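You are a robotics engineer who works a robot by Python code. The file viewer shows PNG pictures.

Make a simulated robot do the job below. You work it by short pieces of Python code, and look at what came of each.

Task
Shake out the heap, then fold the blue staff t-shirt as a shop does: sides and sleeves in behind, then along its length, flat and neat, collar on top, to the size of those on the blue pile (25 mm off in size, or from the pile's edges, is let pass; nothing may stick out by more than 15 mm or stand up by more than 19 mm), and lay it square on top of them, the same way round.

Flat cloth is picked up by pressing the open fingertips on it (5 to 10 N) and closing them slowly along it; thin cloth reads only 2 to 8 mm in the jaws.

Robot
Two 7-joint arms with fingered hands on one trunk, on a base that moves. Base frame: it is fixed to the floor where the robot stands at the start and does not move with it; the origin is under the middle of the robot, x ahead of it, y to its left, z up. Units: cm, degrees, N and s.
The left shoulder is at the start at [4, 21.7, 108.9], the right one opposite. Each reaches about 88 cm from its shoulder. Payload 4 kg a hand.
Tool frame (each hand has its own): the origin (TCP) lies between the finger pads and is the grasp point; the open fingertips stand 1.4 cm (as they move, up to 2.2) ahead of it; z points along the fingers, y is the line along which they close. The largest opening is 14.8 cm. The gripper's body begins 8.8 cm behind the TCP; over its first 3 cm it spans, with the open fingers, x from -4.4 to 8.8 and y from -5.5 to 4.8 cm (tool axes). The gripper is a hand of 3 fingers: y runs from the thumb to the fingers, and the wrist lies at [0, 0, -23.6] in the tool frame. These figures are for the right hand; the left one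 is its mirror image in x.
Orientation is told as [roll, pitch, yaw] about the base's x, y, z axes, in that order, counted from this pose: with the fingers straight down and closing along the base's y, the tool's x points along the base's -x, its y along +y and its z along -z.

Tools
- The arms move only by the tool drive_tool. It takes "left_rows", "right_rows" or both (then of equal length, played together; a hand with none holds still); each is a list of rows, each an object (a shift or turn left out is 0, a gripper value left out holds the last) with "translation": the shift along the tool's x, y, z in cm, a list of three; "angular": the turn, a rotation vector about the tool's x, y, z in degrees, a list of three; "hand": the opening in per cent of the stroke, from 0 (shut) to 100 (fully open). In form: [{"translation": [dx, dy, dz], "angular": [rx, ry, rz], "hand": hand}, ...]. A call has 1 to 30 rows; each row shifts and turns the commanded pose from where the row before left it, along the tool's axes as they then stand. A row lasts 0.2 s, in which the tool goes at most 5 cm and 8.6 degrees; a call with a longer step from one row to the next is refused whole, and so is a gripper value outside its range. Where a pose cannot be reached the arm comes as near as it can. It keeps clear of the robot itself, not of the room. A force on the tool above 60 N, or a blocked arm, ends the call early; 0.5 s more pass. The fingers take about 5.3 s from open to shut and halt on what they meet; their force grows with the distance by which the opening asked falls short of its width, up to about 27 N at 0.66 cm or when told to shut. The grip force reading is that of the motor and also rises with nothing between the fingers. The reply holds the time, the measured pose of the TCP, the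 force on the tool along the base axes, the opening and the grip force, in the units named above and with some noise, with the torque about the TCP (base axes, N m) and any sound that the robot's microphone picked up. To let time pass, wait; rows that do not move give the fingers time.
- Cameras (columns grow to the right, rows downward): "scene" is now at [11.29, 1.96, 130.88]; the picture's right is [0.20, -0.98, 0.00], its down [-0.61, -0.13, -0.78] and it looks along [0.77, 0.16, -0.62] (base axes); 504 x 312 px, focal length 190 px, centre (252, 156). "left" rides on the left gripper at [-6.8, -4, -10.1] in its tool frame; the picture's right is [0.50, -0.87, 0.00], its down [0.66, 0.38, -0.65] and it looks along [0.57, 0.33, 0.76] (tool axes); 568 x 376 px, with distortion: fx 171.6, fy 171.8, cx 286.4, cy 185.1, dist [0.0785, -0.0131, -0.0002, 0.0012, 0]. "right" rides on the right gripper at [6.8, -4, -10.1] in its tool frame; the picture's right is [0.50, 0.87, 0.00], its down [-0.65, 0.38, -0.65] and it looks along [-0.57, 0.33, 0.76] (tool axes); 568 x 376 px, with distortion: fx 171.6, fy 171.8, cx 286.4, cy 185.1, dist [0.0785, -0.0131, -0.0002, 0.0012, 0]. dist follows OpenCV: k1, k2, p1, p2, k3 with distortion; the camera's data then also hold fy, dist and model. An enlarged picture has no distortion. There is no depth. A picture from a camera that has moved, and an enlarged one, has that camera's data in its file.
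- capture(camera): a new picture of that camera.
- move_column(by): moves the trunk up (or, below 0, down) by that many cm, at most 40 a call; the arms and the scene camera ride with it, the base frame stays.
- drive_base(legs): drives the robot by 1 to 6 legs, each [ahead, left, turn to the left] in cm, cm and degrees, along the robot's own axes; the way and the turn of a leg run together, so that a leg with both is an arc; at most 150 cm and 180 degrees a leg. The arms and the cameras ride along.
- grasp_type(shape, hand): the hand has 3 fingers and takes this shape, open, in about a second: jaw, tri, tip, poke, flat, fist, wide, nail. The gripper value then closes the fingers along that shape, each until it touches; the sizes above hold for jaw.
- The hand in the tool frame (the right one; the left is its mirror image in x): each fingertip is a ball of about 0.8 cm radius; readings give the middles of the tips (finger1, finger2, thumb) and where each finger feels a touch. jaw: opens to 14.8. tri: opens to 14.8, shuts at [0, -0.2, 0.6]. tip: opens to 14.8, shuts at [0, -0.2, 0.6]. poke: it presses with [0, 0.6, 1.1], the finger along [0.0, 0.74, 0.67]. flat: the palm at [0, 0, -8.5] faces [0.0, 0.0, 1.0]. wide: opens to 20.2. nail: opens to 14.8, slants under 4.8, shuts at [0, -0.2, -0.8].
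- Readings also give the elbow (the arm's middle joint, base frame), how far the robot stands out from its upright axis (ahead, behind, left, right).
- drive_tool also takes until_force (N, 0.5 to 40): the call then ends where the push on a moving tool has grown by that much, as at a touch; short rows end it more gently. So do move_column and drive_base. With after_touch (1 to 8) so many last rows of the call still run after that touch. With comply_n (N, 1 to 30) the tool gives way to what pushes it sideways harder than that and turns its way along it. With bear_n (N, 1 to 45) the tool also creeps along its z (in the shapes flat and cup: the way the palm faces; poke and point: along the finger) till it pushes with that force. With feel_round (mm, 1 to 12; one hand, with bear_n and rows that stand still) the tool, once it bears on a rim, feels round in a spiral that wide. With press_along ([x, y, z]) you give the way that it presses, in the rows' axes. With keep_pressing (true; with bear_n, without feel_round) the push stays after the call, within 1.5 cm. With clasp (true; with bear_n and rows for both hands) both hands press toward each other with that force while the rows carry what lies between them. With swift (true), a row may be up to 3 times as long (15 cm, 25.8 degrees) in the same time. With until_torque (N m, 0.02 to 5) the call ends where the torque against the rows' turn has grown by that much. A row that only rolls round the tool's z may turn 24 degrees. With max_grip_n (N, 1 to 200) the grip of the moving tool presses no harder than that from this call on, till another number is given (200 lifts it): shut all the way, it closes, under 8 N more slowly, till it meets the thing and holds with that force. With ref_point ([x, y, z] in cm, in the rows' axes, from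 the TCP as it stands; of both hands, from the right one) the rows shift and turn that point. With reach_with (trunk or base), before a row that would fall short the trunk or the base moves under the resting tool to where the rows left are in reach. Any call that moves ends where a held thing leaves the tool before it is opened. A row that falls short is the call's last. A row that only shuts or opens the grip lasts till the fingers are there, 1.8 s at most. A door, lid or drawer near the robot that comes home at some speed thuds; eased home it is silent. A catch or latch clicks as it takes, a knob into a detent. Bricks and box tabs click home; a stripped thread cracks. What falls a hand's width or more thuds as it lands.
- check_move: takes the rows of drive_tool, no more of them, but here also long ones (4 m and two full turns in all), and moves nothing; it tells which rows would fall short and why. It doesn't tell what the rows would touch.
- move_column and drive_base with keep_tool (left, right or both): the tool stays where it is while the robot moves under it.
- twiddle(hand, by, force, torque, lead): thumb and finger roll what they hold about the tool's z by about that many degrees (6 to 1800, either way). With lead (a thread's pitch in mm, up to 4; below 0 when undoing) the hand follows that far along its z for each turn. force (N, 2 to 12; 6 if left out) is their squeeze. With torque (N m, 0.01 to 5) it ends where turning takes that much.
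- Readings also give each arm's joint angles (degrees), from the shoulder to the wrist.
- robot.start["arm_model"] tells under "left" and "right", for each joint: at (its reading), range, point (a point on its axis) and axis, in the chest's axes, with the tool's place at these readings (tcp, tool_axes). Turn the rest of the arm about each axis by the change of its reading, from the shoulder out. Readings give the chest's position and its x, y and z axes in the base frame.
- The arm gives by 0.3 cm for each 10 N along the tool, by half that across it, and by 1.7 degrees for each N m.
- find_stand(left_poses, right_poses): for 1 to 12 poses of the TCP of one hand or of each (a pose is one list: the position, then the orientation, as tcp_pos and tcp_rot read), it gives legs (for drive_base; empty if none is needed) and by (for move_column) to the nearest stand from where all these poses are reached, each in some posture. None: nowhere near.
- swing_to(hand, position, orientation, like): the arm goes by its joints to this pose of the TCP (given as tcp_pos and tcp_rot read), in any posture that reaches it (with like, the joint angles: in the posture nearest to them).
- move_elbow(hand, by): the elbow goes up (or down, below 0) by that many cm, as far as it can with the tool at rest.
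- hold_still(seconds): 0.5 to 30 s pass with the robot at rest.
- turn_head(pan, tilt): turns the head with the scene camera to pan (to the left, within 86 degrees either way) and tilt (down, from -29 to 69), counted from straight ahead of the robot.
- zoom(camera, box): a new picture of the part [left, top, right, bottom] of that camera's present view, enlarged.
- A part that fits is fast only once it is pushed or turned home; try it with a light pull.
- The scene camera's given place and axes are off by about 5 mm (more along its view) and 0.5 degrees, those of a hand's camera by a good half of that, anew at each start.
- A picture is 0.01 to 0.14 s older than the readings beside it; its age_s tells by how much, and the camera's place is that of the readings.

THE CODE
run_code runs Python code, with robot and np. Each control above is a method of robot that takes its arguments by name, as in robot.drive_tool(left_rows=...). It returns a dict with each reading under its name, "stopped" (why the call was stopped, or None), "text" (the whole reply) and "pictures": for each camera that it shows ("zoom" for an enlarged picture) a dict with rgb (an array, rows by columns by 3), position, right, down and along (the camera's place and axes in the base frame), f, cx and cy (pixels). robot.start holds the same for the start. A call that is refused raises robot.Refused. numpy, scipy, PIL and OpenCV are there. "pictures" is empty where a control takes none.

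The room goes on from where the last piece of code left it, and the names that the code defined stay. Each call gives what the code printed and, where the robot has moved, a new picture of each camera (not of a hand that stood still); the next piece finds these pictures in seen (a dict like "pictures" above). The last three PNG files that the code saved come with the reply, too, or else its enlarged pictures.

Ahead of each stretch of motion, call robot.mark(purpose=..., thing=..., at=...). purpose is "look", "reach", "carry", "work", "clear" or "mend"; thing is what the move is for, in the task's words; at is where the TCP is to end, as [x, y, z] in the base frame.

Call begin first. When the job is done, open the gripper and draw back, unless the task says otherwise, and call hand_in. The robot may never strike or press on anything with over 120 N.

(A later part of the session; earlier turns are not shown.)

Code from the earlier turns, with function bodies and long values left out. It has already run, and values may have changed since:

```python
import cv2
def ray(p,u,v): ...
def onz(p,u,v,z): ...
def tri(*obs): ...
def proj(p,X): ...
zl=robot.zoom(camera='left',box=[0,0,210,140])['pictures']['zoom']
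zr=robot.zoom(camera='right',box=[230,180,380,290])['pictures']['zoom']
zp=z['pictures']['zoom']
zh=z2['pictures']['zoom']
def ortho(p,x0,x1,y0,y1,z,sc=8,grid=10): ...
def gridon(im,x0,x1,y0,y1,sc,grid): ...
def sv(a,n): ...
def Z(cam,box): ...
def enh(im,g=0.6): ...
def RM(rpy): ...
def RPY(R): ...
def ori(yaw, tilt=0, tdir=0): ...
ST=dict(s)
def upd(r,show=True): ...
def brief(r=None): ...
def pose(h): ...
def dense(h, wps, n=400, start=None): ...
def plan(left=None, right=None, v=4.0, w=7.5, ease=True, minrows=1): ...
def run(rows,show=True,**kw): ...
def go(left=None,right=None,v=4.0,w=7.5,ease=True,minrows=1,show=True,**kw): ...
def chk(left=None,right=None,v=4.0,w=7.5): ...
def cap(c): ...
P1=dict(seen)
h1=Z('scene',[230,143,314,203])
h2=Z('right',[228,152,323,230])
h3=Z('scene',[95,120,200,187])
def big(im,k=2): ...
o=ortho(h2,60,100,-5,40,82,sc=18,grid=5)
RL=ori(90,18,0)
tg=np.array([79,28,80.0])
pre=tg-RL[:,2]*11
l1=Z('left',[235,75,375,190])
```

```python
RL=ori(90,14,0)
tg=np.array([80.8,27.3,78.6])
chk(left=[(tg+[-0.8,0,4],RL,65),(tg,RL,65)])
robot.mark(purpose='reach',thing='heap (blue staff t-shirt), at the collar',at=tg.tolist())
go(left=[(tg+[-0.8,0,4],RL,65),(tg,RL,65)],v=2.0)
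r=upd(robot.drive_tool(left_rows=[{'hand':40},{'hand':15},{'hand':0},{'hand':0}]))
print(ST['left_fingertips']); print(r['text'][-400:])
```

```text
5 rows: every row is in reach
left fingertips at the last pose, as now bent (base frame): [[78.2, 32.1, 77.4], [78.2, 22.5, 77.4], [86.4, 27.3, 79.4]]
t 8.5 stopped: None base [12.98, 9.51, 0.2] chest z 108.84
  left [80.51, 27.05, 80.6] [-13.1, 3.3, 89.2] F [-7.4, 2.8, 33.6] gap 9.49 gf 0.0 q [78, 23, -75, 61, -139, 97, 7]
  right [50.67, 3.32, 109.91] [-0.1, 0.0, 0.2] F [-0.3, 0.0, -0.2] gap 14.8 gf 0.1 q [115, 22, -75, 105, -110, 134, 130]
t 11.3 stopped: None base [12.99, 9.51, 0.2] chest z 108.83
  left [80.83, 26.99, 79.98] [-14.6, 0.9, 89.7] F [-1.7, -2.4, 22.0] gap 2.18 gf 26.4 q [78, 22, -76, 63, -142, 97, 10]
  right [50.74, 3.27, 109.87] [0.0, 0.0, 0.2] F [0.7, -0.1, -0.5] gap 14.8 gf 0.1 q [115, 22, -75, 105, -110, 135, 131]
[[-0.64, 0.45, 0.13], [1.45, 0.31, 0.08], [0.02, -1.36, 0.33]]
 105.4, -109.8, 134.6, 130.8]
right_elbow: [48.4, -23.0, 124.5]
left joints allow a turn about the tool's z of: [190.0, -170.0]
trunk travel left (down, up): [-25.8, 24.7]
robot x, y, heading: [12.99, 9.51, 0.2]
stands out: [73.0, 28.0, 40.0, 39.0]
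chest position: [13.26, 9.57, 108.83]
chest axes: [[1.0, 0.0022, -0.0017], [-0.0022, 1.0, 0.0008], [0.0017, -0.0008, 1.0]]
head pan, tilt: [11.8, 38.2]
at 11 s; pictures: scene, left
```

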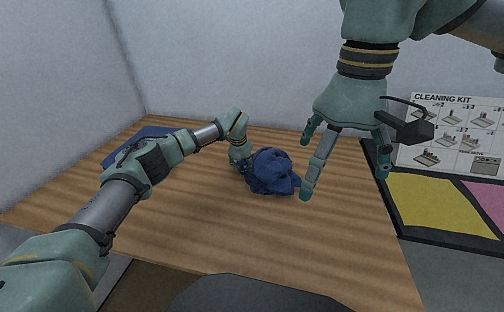

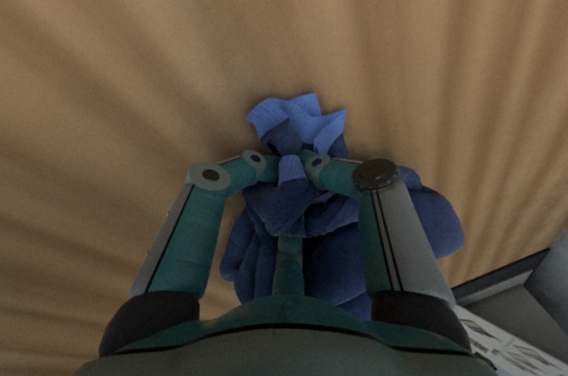

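```python
RL2=ori(90,65,0)
RR2=ori(90+45,70,45)
L=[([79,25,98],ori(90,25,0)),([74,20,128],ori(90,48,0)),([70,18,152],RL2)]
Rw=[([50,-6,112],ori(45,15,45)),([51,-14,119],ori(100,45,45)),([52,-14,128],RR2,50)]
chk(left=L,right=Rw)
```

```text
23 rows: every row is in reach
left fingertips at the last pose, as now bent (base frame): [[70.7, 17.8, 150.2], [70.6, 15.7, 150.3], [71.7, 17.2, 151.6]]
right fingertips at the last pose, as now bent (base frame): [[56.5, -19.5, 124.1], [46.4, -9.5, 124.1], [54.5, -11.5, 135.6]]
at 11 s; pictures: scene
```

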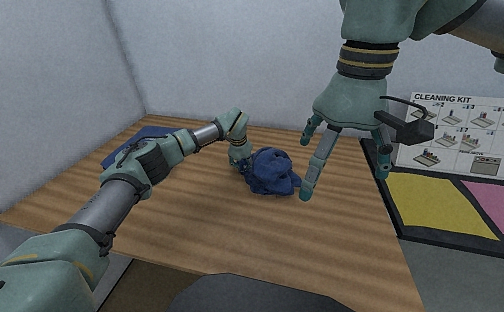

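```python
robot.mark(purpose='work',thing='blue staff t-shirt: lift it out of the heap',at=[70,18,152])
go(left=L,right=Rw)
upd(robot.turn_head(pan=8,tilt=16),False)
print(ST['left_elbow'],ST['right_elbow'])
```

```text
t 17.4 stopped: None base [13.0, 9.51, 0.2] chest z 108.81
  left [70.76, 17.15, 150.67] [-64.3, -0.9, 90.4] F [0.9, -0.7, -1.0] gap 1.98 gf 26.3 q [146, 3, -79, 38, -139, 109, -1]
  right [52.02, -13.93, 128.09] [-69.9, 0.0, 135.0] F [-1.8, -2.7, -0.2] gap 7.34 gf 0.1 q [111, 73, -48, 121, -92, 82, -3]
[37.3, 30.3, 139.4] [28.5, -46.2, 115.4]
at 19 s; pictures: scene, right, left
```

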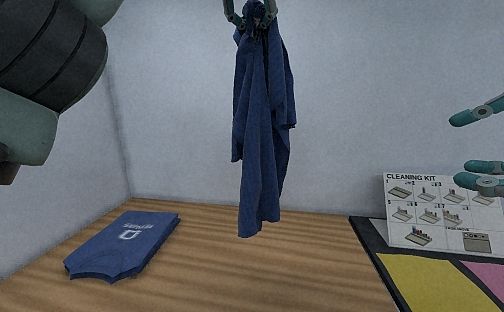

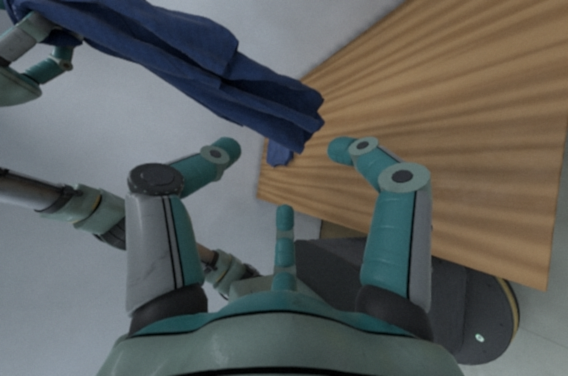

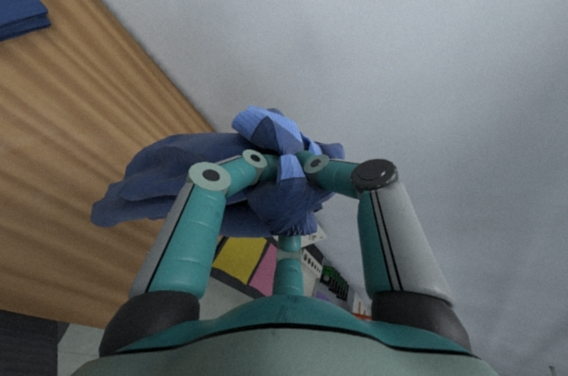

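```python
a1=Z('scene',[200,0,330,80]); a2=Z('scene',[200,80,330,160]); a3=Z('scene',[200,160,330,240])
sv(cv2.resize(enh(np.vstack([a1['rgb'],a2['rgb'],a3['rgb']]),.55),None,fx=1.3,fy=1.3,interpolation=cv2.INTER_CUBIC),'a.png')
b1=Z('right',[0,0,180,120]); b2=Z('right',[160,20,340,170])
sv(big(enh(b1['rgb'],.55)),'b.png'); sv(big(enh(b2['rgb'],.55)),'c.png')
print(a1['rgb'].shape,b1['rgb'].shape,b2['rgb'].shape)
```

```text
(312, 504, 3) (377, 568, 3) (377, 568, 3)
at 19 s; pictures: a.png, b.png, c.png
```

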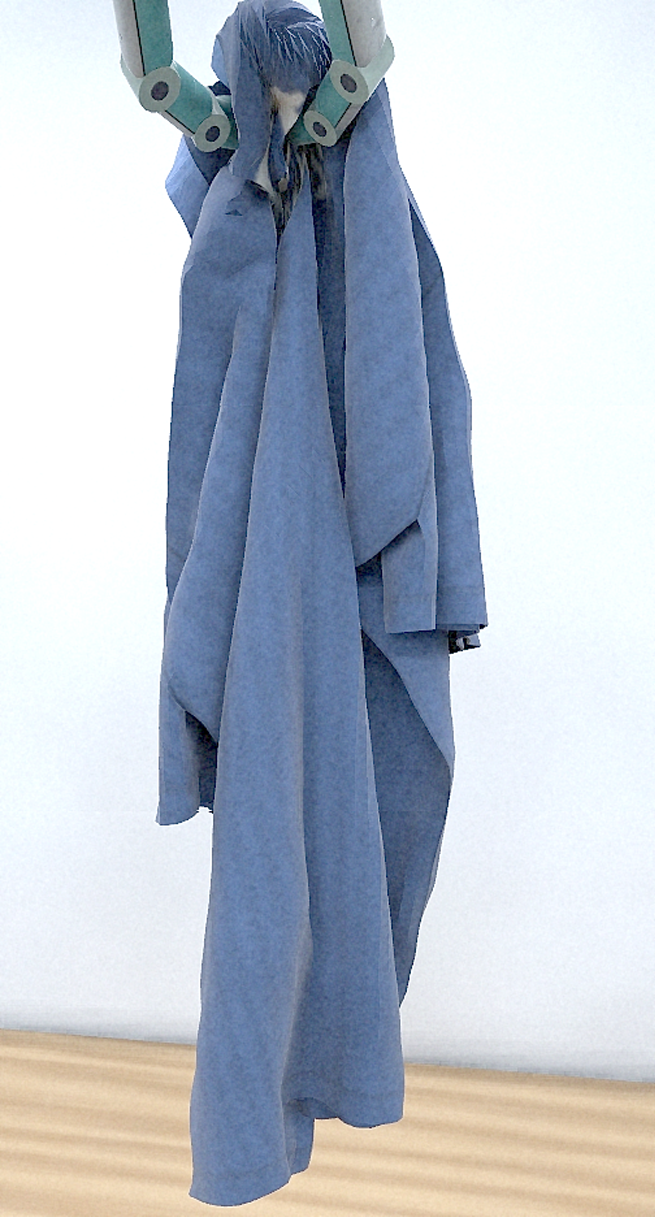

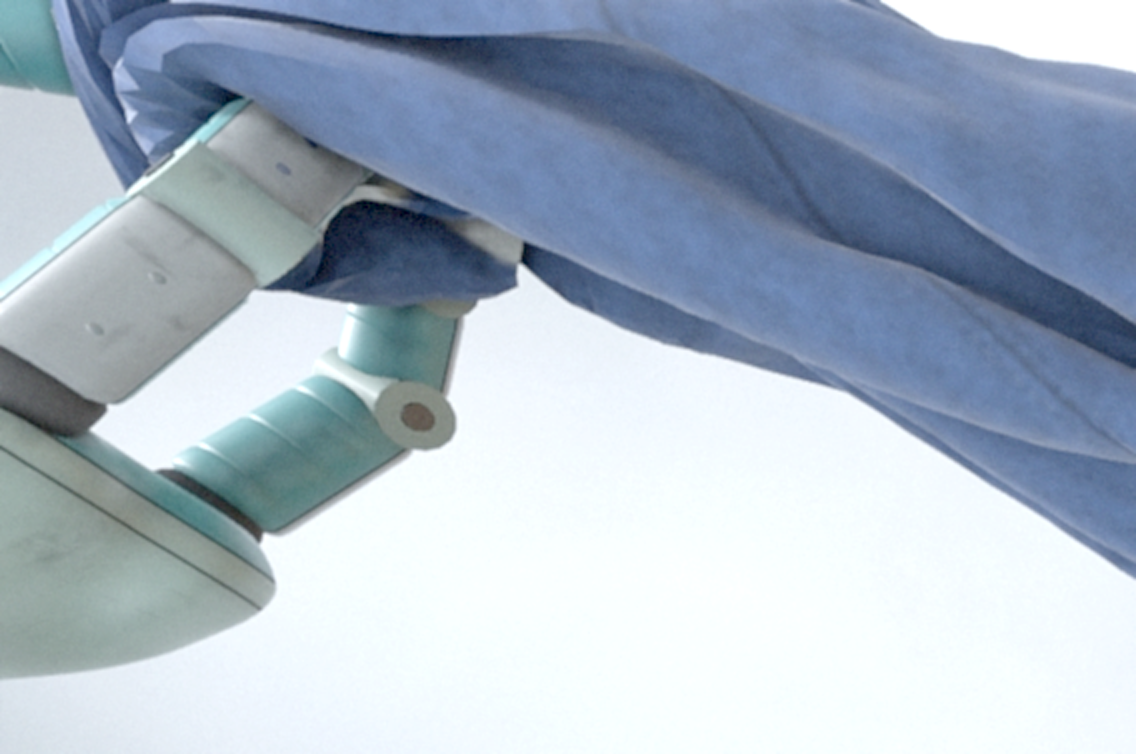

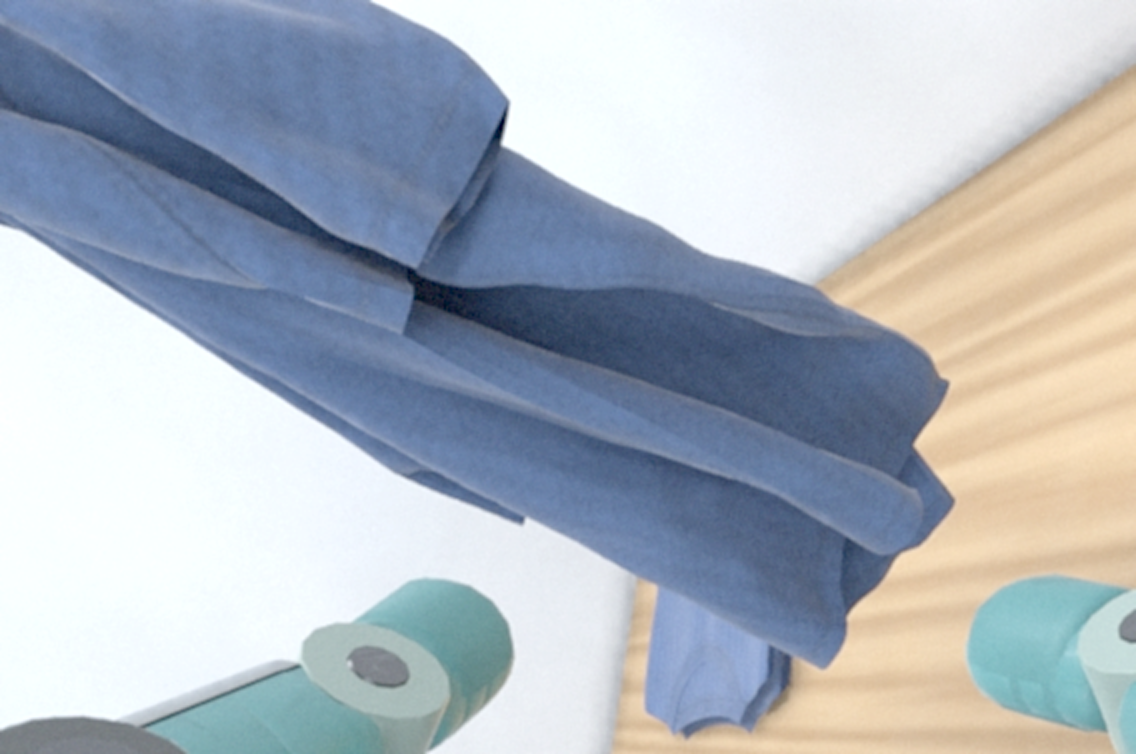

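```python
SZ={'scene':(504,312),'left':(568,376),'right':(568,376)}
def tiles(cam,pts,zf=3.0,base=None):
    # zoom tiles covering the given 3D points
    base=base or cap(cam); W,Hh=SZ[cam]
    uv=proj(base,np.array(pts).reshape(-1,3)); uv=uv[(uv[:,0]>-50)&(uv[:,0]<W+50)&(uv[:,1]>-50)&(uv[:,1]<Hh+50)]
    u0,v0=np.clip(uv.min(0)-3,0,[W,Hh]); u1,v1=np.clip(uv.max(0)+3,0,[W,Hh])
    tw,th=W/zf,Hh/zf; out=[]
    nx=max(1,int(np.ceil((u1-u0-tw)/(tw*0.85)))+1); ny=max(1,int(np.ceil((v1-v0-th)/(th*0.85)))+1)
    for cx in (np.linspace(u0+tw/2,u1-tw/2,nx) if nx>1 else [(u0+u1)/2]):
        for cy in (np.linspace(v0+th/2,v1-th/2,ny) if ny>1 else [(v0+v1)/2]):
            cx_=np.clip(cx,tw/2,W-tw/2); cy_=np.clip(cy,th/2,Hh-th/2)
            out.append(Z(cam,[cx_-tw/2,cy_-th/2,cx_+tw/2,cy_+th/2]))
    return base,out
def mosaic(base,ts,X):
    im=np.zeros(X.shape[:2]+(3,),np.uint8)
    for p in [base]+ts:
        uv=proj(p,X).astype(np.float32); Hh,W=p['rgb'].shape[:2]
        m=(uv[...,0]>1)&(uv[...,0]<W-2)&(uv[...,1]>1)&(uv[...,1]<Hh-2)
        if p.get('dist') is not None:
            D=X-np.array(p['position']); m&=(D@np.array(p['along']))/np.linalg.norm(D,axis=-1)>0.4
        w=cv2.remap(np.ascontiguousarray(p['rgb']),uv[...,0]-.5,uv[...,1]-.5,cv2.INTER_CUBIC); im[m]=w[m]
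    return im
def view(cam,target,wcm,hcm,sc=16,zf=3.0,up=(0,0,1),level=False):
    base=cap(cam); o=np.array(base['position']); t=np.array(target,float)
    al=t-o
    if level: al[2]=0
    d=np.linalg.norm(al); al/=d
    rt=np.cross(al,up); rt/=np.linalg.norm(rt); dn=np.cross(al,rt)
    W,Hh=int(wcm*sc),int(hcm*sc); f=sc*d
    cx=W/2; cy=Hh/2-sc*((t-o)@dn)
    uu,vv=np.meshgrid(np.arange(W),np.arange(Hh))
    X=o+d*(al+((uu-cx)/f)[...,None]*rt+((vv-cy)/f)[...,None]*dn)
    base,ts=tiles(cam,X[::20,::20],zf,base)
    return dict(rgb=mosaic(base,ts,X),position=o,right=rt,down=dn,along=al,f=f,cx=cx,cy=cy)
def top(cam,x0,x1,y0,y1,z=76.5,sc=12,zf=3.0):
    xs=x1-np.arange(int((x1-x0)*sc))/sc; ys=y1-np.arange(int((y1-y0)*sc))/sc
    XX,YY=np.meshgrid(xs,ys,indexing='ij'); X=np.stack([XX,YY,np.full_like(XX,z)],-1)
    base,ts=tiles(cam,X[::20,::20],zf)
    return mosaic(base,ts,X)
def ticks(im,step=100):
    im=im.copy()
    for u in range(0,im.shape[1],step):
        cv2.line(im,(u,0),(u,8),(255,0,0),1); cv2.putText(im,str(u),(u+2,20),0,0.4,(255,0,0),1)
    for v in range(step,im.shape[0],step):
        cv2.line(im,(0,v),(8,v),(255,0,0),1); cv2.putText(im,str(v),(10,v+4),0,0.4,(255,0,0),1)
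    return im
V1=view('scene',[72,14,134],25,42,sc=24,zf=5,level=True); V2=view('right',[72,14,134],25,42,sc=24,zf=4,level=True)
sv(np.hstack([ticks(enh(V1['rgb'],.55)),ticks(enh(V2['rgb'],.55))]),'a.png')
V3=Z('left',[170,90,370,250]); sv(big(enh(V3['rgb'],.6)),'b.png')
```

```text
at 19 s; pictures: a.png, b.png
```

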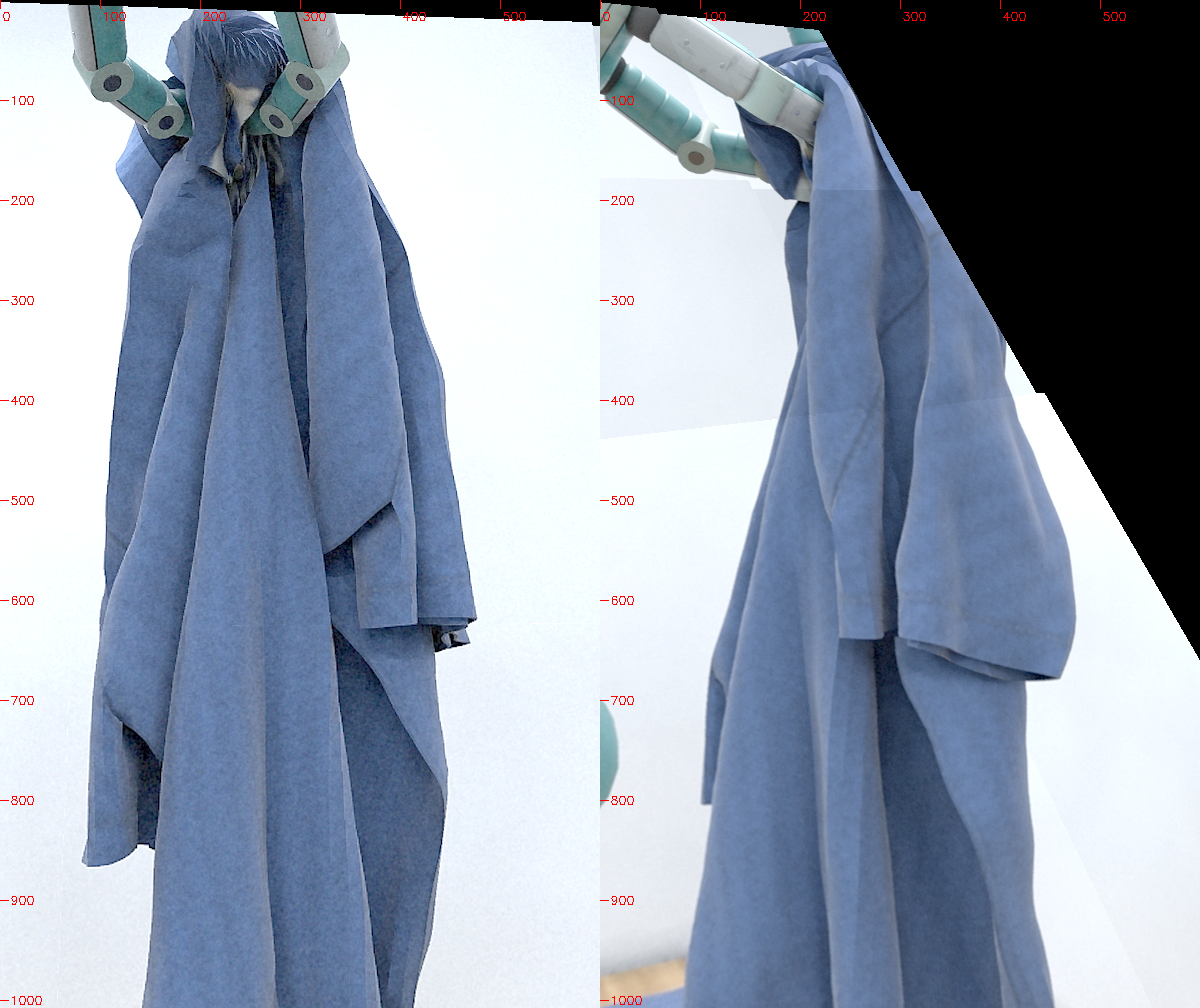

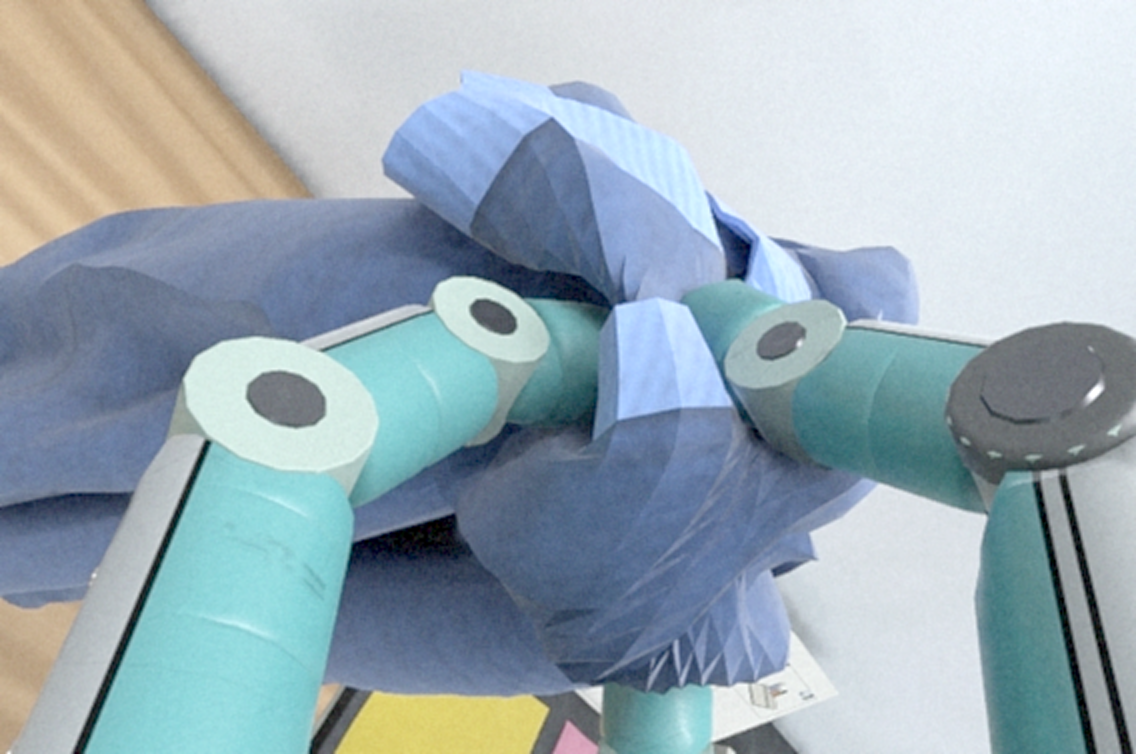

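```python
print('fold',tri((V1,476,620),(V2,298,637)))
for uv in [(470,642),(436,648),(450,650)]: print('tip',uv,tri((V1,*uv),(V2,460,678)))
print('near a',tri((V1,358,627),(V2,240,638)),'near b',tri((V1,416,624),(V2,283,639)))
print('armpit',tri((V1,393,502),(V2,232,510)))
print('left cuff',tri((V1,85,862),(V2,105,804)))
print('hem',tri((a3,195/1.3,(1200/1.3-624)),(b2,826/2,665/2)))
for uv in [(330,260),(405,335),(403,380),(470,560),(475,620)]:
    o,d=ray(V2,*uv); print(uv,[o+d*(yy-o[1])/d[1] for yy in (8,11,14)])
```

```text
fold (array([ 68.15,   7.06, 129.68]), [0.02, 0.02])
tip (470, 642) (array([ 74.77,   6.73, 127.84]), [0.1, 0.1])
tip (436, 648) (array([ 75.85,   8.16, 127.46]), [0.06, 0.06])
tip (450, 650) (array([ 75.4 ,   7.58, 127.52]), [0.02, 0.02])
near a (array([ 68.07,  11.5 , 129.21]), [0.16, 0.16]) near b (array([ 68.75,   9.29, 129.35]), [0.07, 0.07])
armpit (array([ 67.13,  10.2 , 134.04]), [0.09, 0.09])
left cuff (array([ 66.09,  21.51, 120.59]), [0.26, 0.26])
hem (array([ 63.21,  19.43, 101.95]), [0.59, 0.59])
(330, 260) [array([ 69.96,   8.  , 142.9 ]), array([ 71.7,  11. , 143.6]), array([ 73.44,  14.  , 144.31])]
(405, 335) [array([ 73.19,   8.  , 140.42]), array([ 75.22,  11.  , 140.9 ]), array([ 77.26,  14.  , 141.37])]
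(403, 380) [array([ 73.1 ,   8.  , 138.75]), array([ 75.13,  11.  , 139.07]), array([ 77.16,  14.  , 139.38])]
(470, 560) [array([ 76.2 ,   8.  , 131.94]), array([ 78.52,  11.  , 131.63]), array([ 80.84,  14.  , 131.32])]
(475, 620) [array([ 76.44,   8.  , 129.61]), array([ 78.78,  11.  , 129.08]), array([ 81.12,  14.  , 128.56])]
at 19 s; pictures: none, as the robot has not moved
```

```python
L=[([66,16,145],ori(90-45,62,-45)),([62,16,139],ori(90-90,60,-90))]
Rw=[([54,-12,129],ori(115,72,65)),([57,-6,130],ori(90,75,88),40)]
chk(left=L,right=Rw,v=3,w=6)
```

```text
17 rows: every row is in reach
left fingertips at the last pose, as now bent (base frame): [[62.6, 16.0, 138.5], [60.7, 16.1, 138.6], [62.0, 15.1, 139.8]]
right fingertips at the last pose, as now bent (base frame): [[55.0, -6.4, 126.1], [54.8, -4.3, 133.6], [61.6, -5.5, 130.0]]
at 19 s; pictures: scene
```

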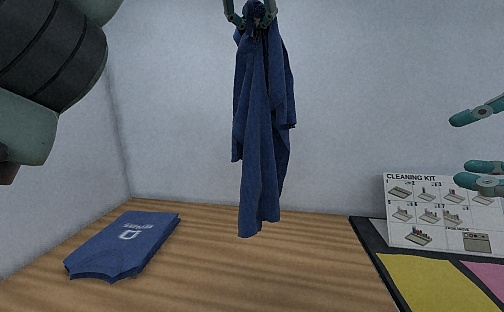

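```python
robot.mark(purpose='reach',thing="blue staff t-shirt's shoulder",at=[57,-6,130])
go(left=L,right=Rw,v=3,w=6)
```

```text
t 23.4 stopped: None base [13.0, 9.51, 0.2] chest z 108.73
  left [62.03, 16.04, 139.01] [-60.0, -0.2, 0.0] F [1.4, -1.8, -2.2] gap 1.8 gf 27.0 q [122, 22, -54, 47, -92, 122, -72]
  right [57.01, -6.03, 130.01] [-7.6, -74.9, 95.8] F [1.0, -3.5, 1.6] gap 5.8 gf 0.1 q [102, 53, -53, 90, -61, 87, 33]
at 24 s; pictures: scene, right, left
```

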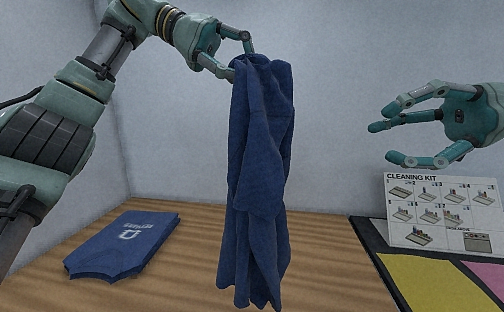

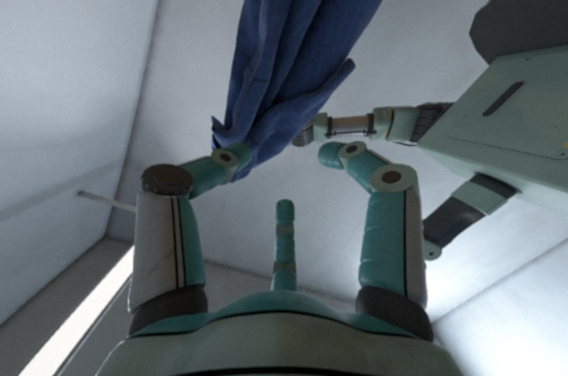

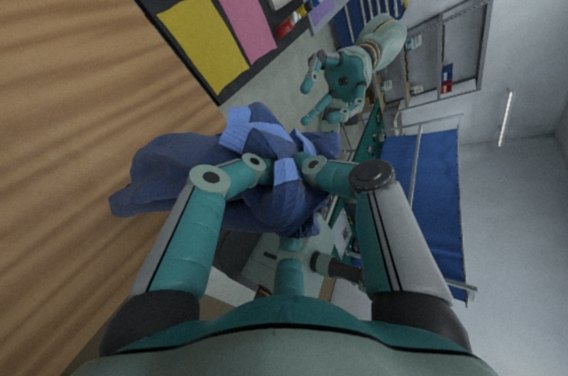

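```python
V1=view('scene',[60,12,125],25,36,sc=24,zf=4,level=True); V2=view('right',[60,12,125],25,36,sc=24,zf=3,level=True)
sv(np.hstack([ticks(enh(V1['rgb'],.55)),ticks(enh(V2['rgb'],.55))]),'a.png')
print(V2['position'])
```

```text
[ 60.77 -17.72 126.13]
at 33 s; pictures: a.png
```

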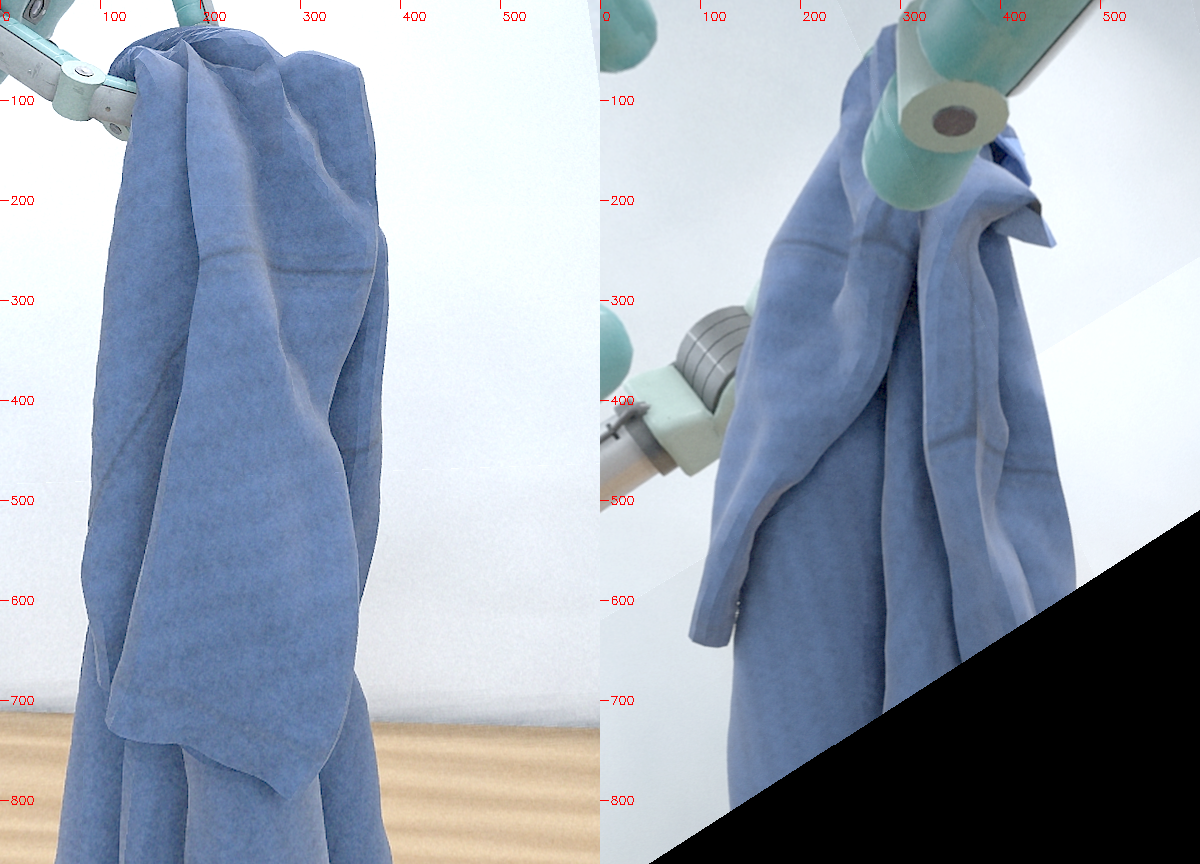

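```python
def epi(pa,ua,pb,curve):
    # intersect ray of pa with polyline seen in pb
    best=None; c=np.array(curve,float)
    for i in range(len(c)-1):
        for t in np.linspace(0,1,30):
            q=c[i]*(1-t)+c[i+1]*t; X,e=tri((pa,*ua),(pb,*q))
            if best is None or sum(e)<best[0]: best=(sum(e),X,q)
    return best[1],round(best[0],2),best[2]
edge=[(320,215),(314,270),(300,320),(285,380),(240,430),(205,470),(150,520),(135,590),(128,645)]
for ua in [(376,205),(373,272),(352,340),(330,410),(350,500),(357,600),(320,775),(285,798)]: print(ua,epi(V1,ua,V2,edge))
print('seam a',tri((V1,200,255),(V2,170,245)),'seam b',tri((V1,275,270),(V2,245,260)))
nxt=[(330,200),(320,260),(322,350),(328,445),(350,600)]
for ua in [(386,240),(386,330),(382,445),(378,520)]: print('next',ua,epi(V1,ua,V2,nxt))
V3=view('right',[60,11,131],12,14,sc=60,zf=6,level=True); V4=view('scene',[59,11,131],12,14,sc=60,zf=6,level=True)
sv(np.hstack([ticks(enh(V4['rgb'],.55)),ticks(enh(V3['rgb'],.55))]),'a.png')
```

```text
(376, 205) (array([ 60.82,   8.95, 133.86]), 1.24, array([320., 215.]))
(373, 272) (array([ 60.66,   8.92, 131.64]), 0.04, array([315.45, 256.72]))
(352, 340) (array([ 59.92,   9.84, 128.85]), 0.0, array([296.38, 334.48]))
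(330, 410) (array([ 58.68,  10.76, 126.27]), 0.04, array([266.38, 400.69]))
(350, 500) (array([ 56.26,  10.03, 123.51]), 0.02, array([203.1 , 471.72]))
(357, 600) (array([ 54.05,   9.84, 120.83]), 0.04, array([145.34, 541.72]))
(320, 775) (array([ 52.78,  11.25, 116.02]), 0.66, array([128., 645.]))
(285, 798) (array([ 52.43,  12.4 , 115.57]), 0.8, array([128., 645.]))
seam a (array([ 53.87,  15.17, 133.13]), [0.4, 0.4]) seam b (array([ 57.6 ,  12.86, 132.14]), [0.21, 0.21])
next (386, 240) (array([ 61.08,   8.35, 132.95]), 0.02, array([326.9 , 218.62]))
next (386, 330) (array([ 60.87,   8.36, 129.15]), 0.02, array([321.38, 322.07]))
next (382, 445) (array([ 61.21,   8.51, 124.1 ]), 0.08, array([330.28, 461.03]))
next (378, 520) (array([ 61.69,   8.65, 120.72]), 0.04, array([343.17, 551.9 ]))
at 42 s; pictures: a.png
```

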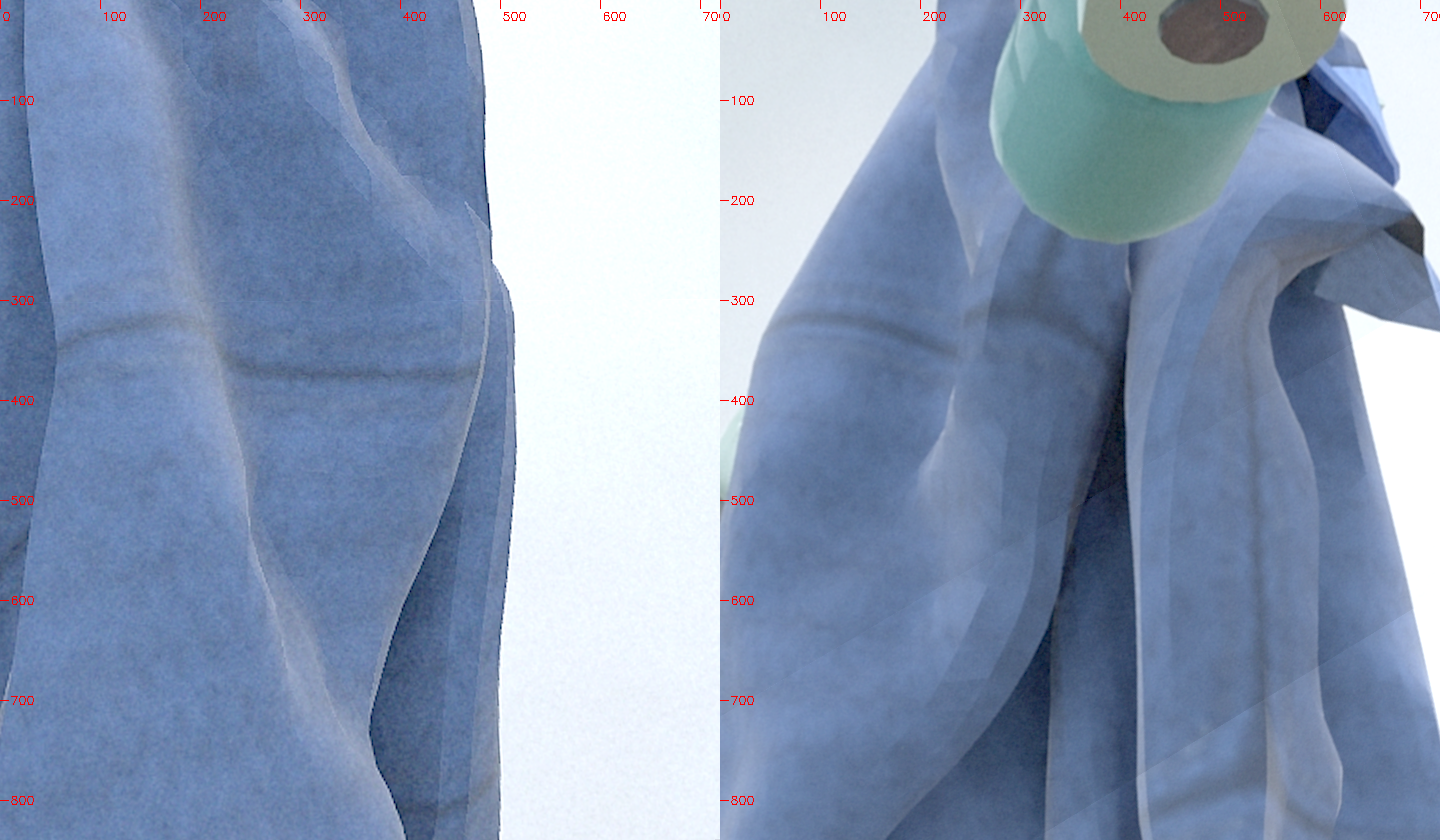

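```python
RG=ori(100,88,100)
Rw=[([57.4,3.5,126],RG,30),([57.0,9.4,126],RG,30),([57.3,11.5,129.5],RG,30)]
chk(right=Rw,v=2.2)
robot.mark(purpose='reach',thing="blue staff t-shirt's shoulder",at=[57.3,11.5,129.5])
go(right=Rw,v=2.2)
V3=view('right',[59,11,130],16,18,sc=40,zf=3,level=True); V4=view('scene',[59,11,130],16,18,sc=40,zf=4,level=True)
sv(np.hstack([ticks(enh(V4['rgb'],.55)),ticks(enh(V3['rgb'],.55))]),'a.png')
```

```text
11 rows: every row is in reach
right fingertips at the last pose, as now bent (base frame): [[55.4, 11.7, 126.3], [55.3, 11.9, 132.7], [60.9, 12.7, 129.5]]
t 49.4 stopped: None base [13.0, 9.51, 0.2] chest z 108.73
  left [62.05, 16.14, 139.0] [-60.1, -0.1, 0.0] F [1.6, -1.6, -2.6] gap 1.8 gf 27.0 q [122, 22, -54, 47, -92, 122, -72]
  right [57.33, 11.49, 129.51] [11.6, -87.9, 88.2] F [0.2, -3.5, 3.5] gap 4.45 gf 0.0 q [94, 32, -52, 94, -54, 62, 40]
at 56 s; pictures: scene, right, a.png
```

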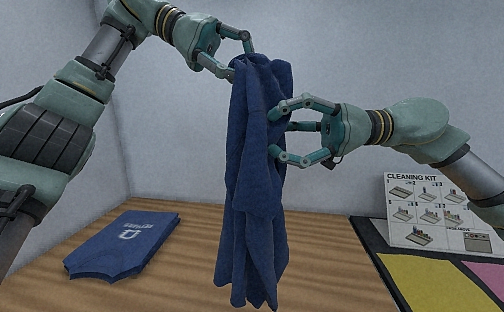

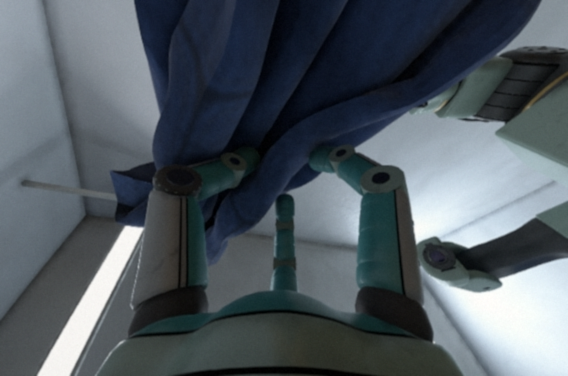

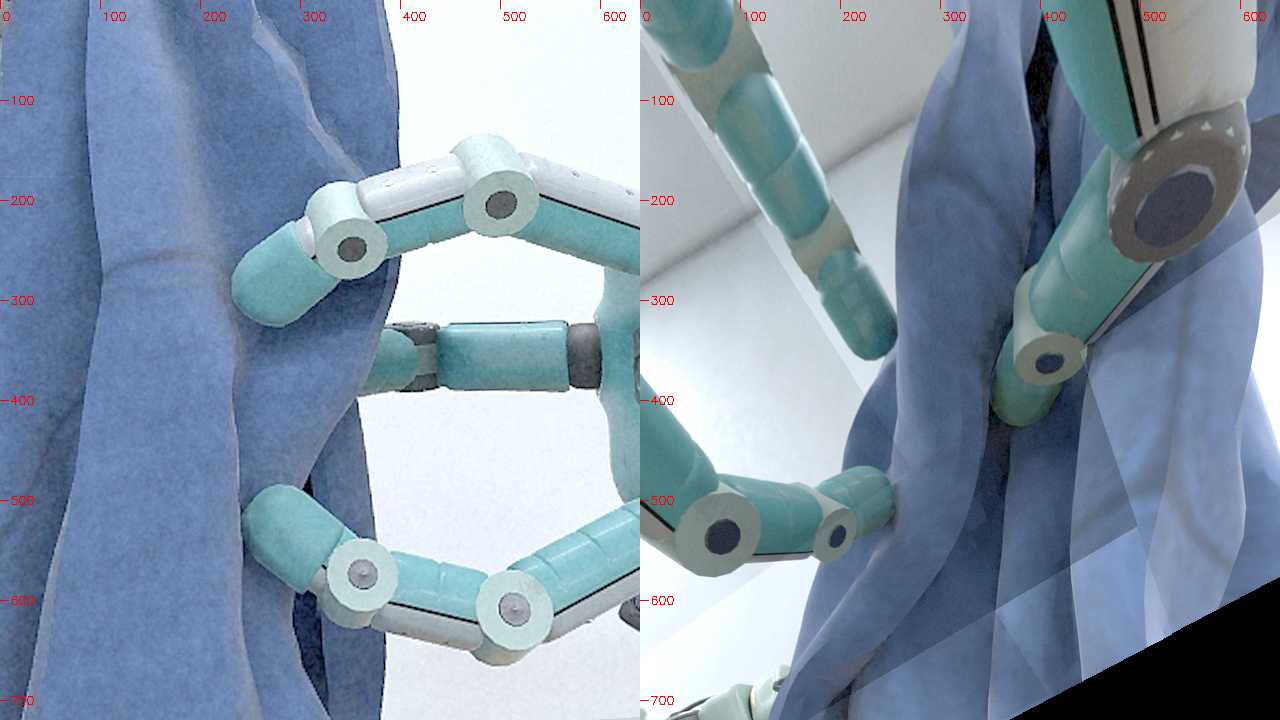

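```python
robot.mark(purpose='reach',thing="blue staff t-shirt's shoulder",at=[57.6,11.2,130.7])
rows=plan(right=[([57.6,11.2,130.7],RG,20)],v=2,ease=False)
rows['right_rows']+= [{'hand':0},{'hand':0}]
run(rows); print(ST['right_fingertips'])
V3=view('right',[59,11,130],16,18,sc=40,zf=3,level=True); V4=view('scene',[59,11,130],16,18,sc=40,zf=3,level=True)
sv(np.hstack([ticks(enh(V4['rgb'],.55)),ticks(enh(V3['rgb'],.55))]),'a.png')
```

```text
t 59.9 stopped: None base [13.0, 9.51, 0.2] chest z 108.73
  left [62.05, 16.14, 139.0] [-60.1, -0.1, 0.0] F [1.0, -2.0, -2.1] gap 1.8 gf 27.0 q [122, 22, -54, 47, -92, 122, -72]
  right [57.59, 11.22, 130.68] [-0.8, -87.9, 101.2] F [-0.3, -3.0, 2.4] gap 0.0 gf 26.7 q [95, 32, -51, 91, -53, 64, 38]
[[0.49, 0.62, 0.82], [-0.53, 0.58, 0.67], [-0.02, -0.78, 0.79]]
at 63 s; pictures: scene, right, a.png
```

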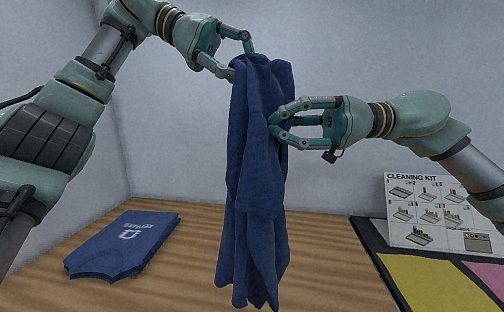

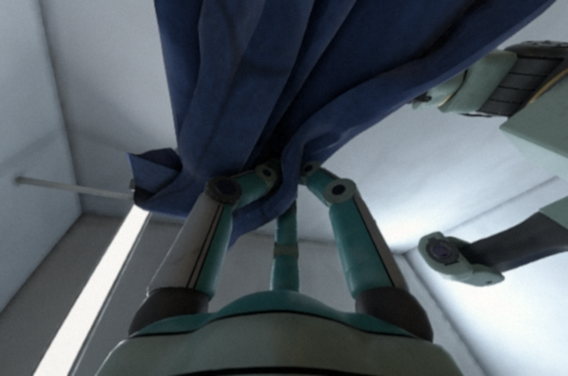

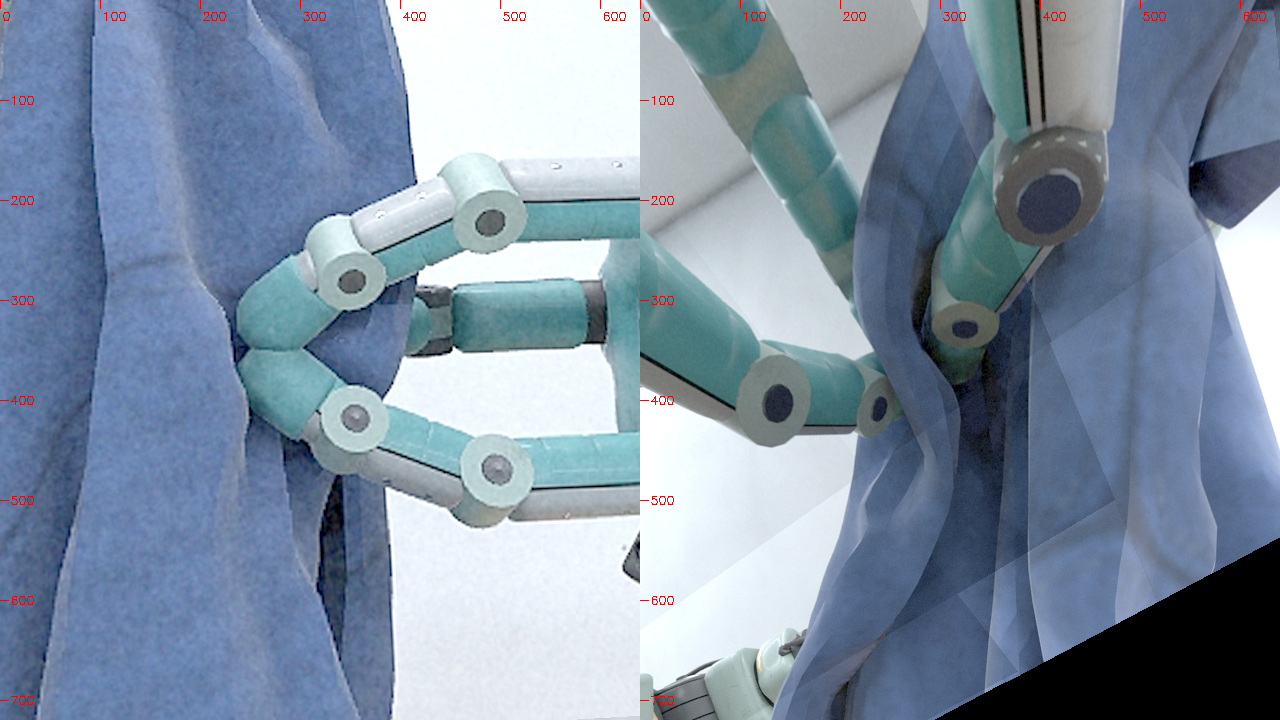

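```python
robot.mark(purpose='work',thing='blue staff t-shirt: take it over by the shoulder',at=[57.5,7,137])
go(right=[([57.3,8,133.5],ori(97,80,97)),([57.5,6.8,137],ori(95,68,95))],v=2.5)
```

```text
t 64.4 stopped: None base [13.0, 9.51, 0.2] chest z 108.73
  left [62.09, 16.11, 138.98] [-60.1, -0.1, 0.0] F [0.8, -2.0, -2.7] gap 1.8 gf 26.9 q [122, 22, -54, 47, -92, 122, -72]
  right [57.5, 6.74, 137.02] [-1.0, -68.3, 95.6] F [0.2, -2.5, 1.6] gap 0.0 gf 26.7 q [118, 31, -62, 72, -64, 92, 35]
at 65 s; pictures: scene, right
```

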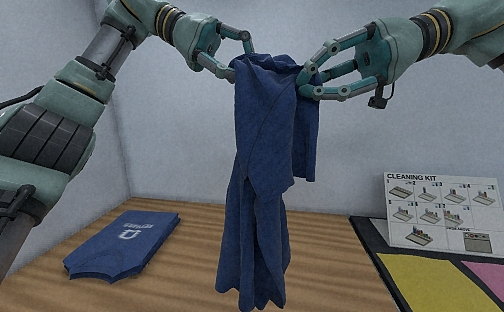

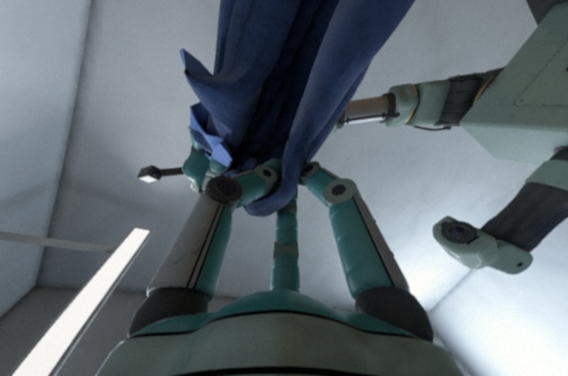

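```python
robot.mark(purpose='work',thing='blue staff t-shirt: raise it to hang free',at=[57.5,7,157])
upd(robot.move_column(by=20))
L=[([62,18,160],ori(0,55,-90),55),([61,28,158],ori(20,60,-90),45),([58,33,140],ori(65,75,-88),40),([57,30,124],ori(90,80,-88),40)]
Rw=[([57.5,6.5,157],None),([57,5,157],ori(92,58,92)),([56,5,156],ori(90,45,90)),([56,6,155],ori(90,40,90))]
chk(left=L,right=Rw)
```

```text
t 68.7 stopped: None base [13.0, 9.51, 0.2] chest z 128.82
  left [62.16, 16.2, 158.97] [-60.1, -0.1, 0.1] F [0.9, -1.9, -3.0] gap 1.8 gf 27.1 q [121, 22, -53, 48, -93, 122, -72]
  right [57.56, 6.76, 156.94] [-1.1, -68.3, 95.6] F [0.0, -2.3, 2.1] gap 0.0 gf 27.0 q [118, 31, -63, 73, -63, 91, 35]
16 rows: every row is in reach
left fingertips at the last pose, as now bent (base frame): [[56.3, 29.8, 123.6], [56.6, 29.3, 125.5], [58.0, 29.5, 124.0]]
right fingertips at the last pose, as now bent (base frame): [[55.3, 6.1, 154.2], [55.3, 6.9, 155.0], [56.6, 6.5, 154.5]]
at 69 s; pictures: scene, right, left
```

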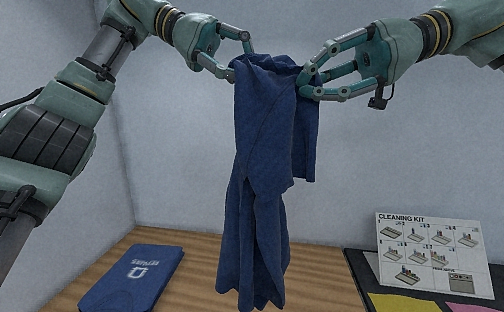

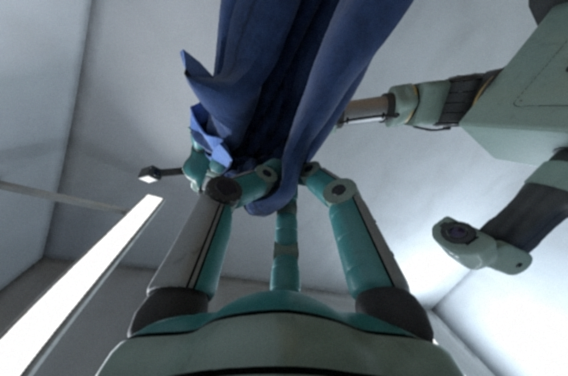

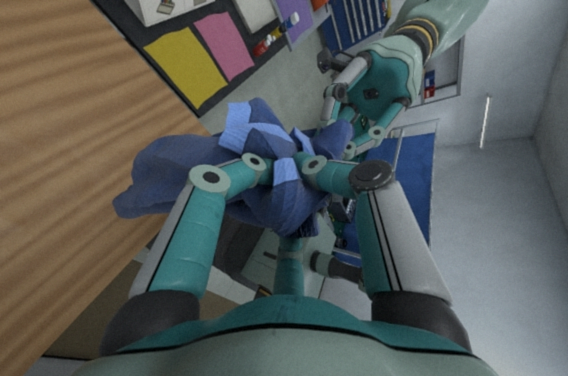

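```python
robot.mark(purpose='clear',thing="blue staff t-shirt's collar",at=[61,28,158])
upd(robot.drive_tool(left_rows=[{'hand':45}]),False)
go(left=L[:2],right=Rw[:2],v=3)
```

```text
t 74.2 stopped: None base [13.0, 9.5, 0.2] chest z 128.8
  left [61.04, 28.15, 158.01] [-58.4, 17.3, 10.3] F [1.3, -2.2, -1.2] gap 6.48 gf 0.0 q [125, 32, -62, 43, -94, 138, -71]
  right [56.99, 5.09, 157.0] [0.3, -57.8, 91.9] F [0.5, -2.0, 0.8] gap 0.0 gf 27.0 q [126, 30, -69, 67, -69, 104, 30]
at 75 s; pictures: scene, right, left
```

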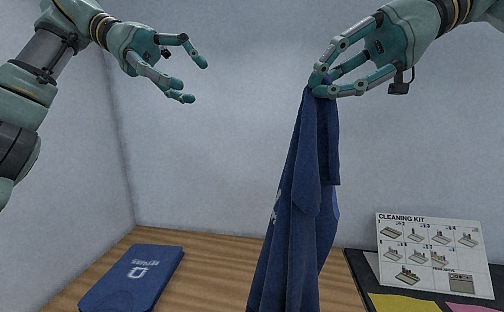

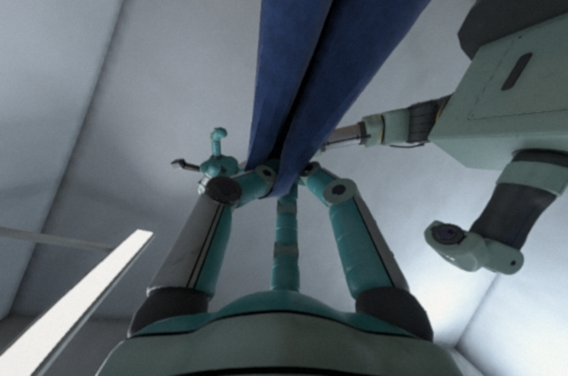

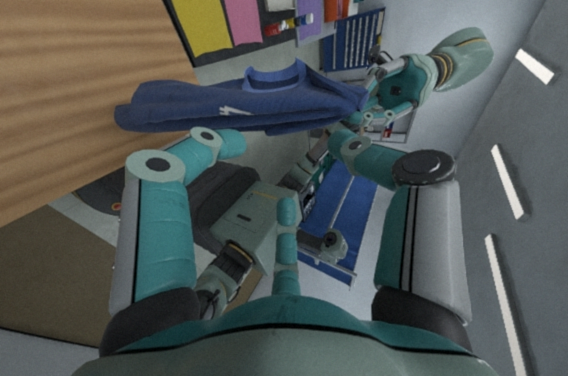

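```python
V1=view('scene',[58,7,125],32,70,sc=14,zf=2.5,level=True); V2=view('left',[58,7,122],36,80,sc=12.25,zf=4,level=True)
sv(np.hstack([ticks(enh(V1['rgb'],.55)),ticks(enh(V2['rgb'],.55))]),'a.png')
print(V2['position'],V1['rgb'].shape,V2['rgb'].shape)
```

```text
[ 68.9   36.23 164.27] (980, 448, 3) (980, 441, 3)
at 78 s; pictures: a.png
```

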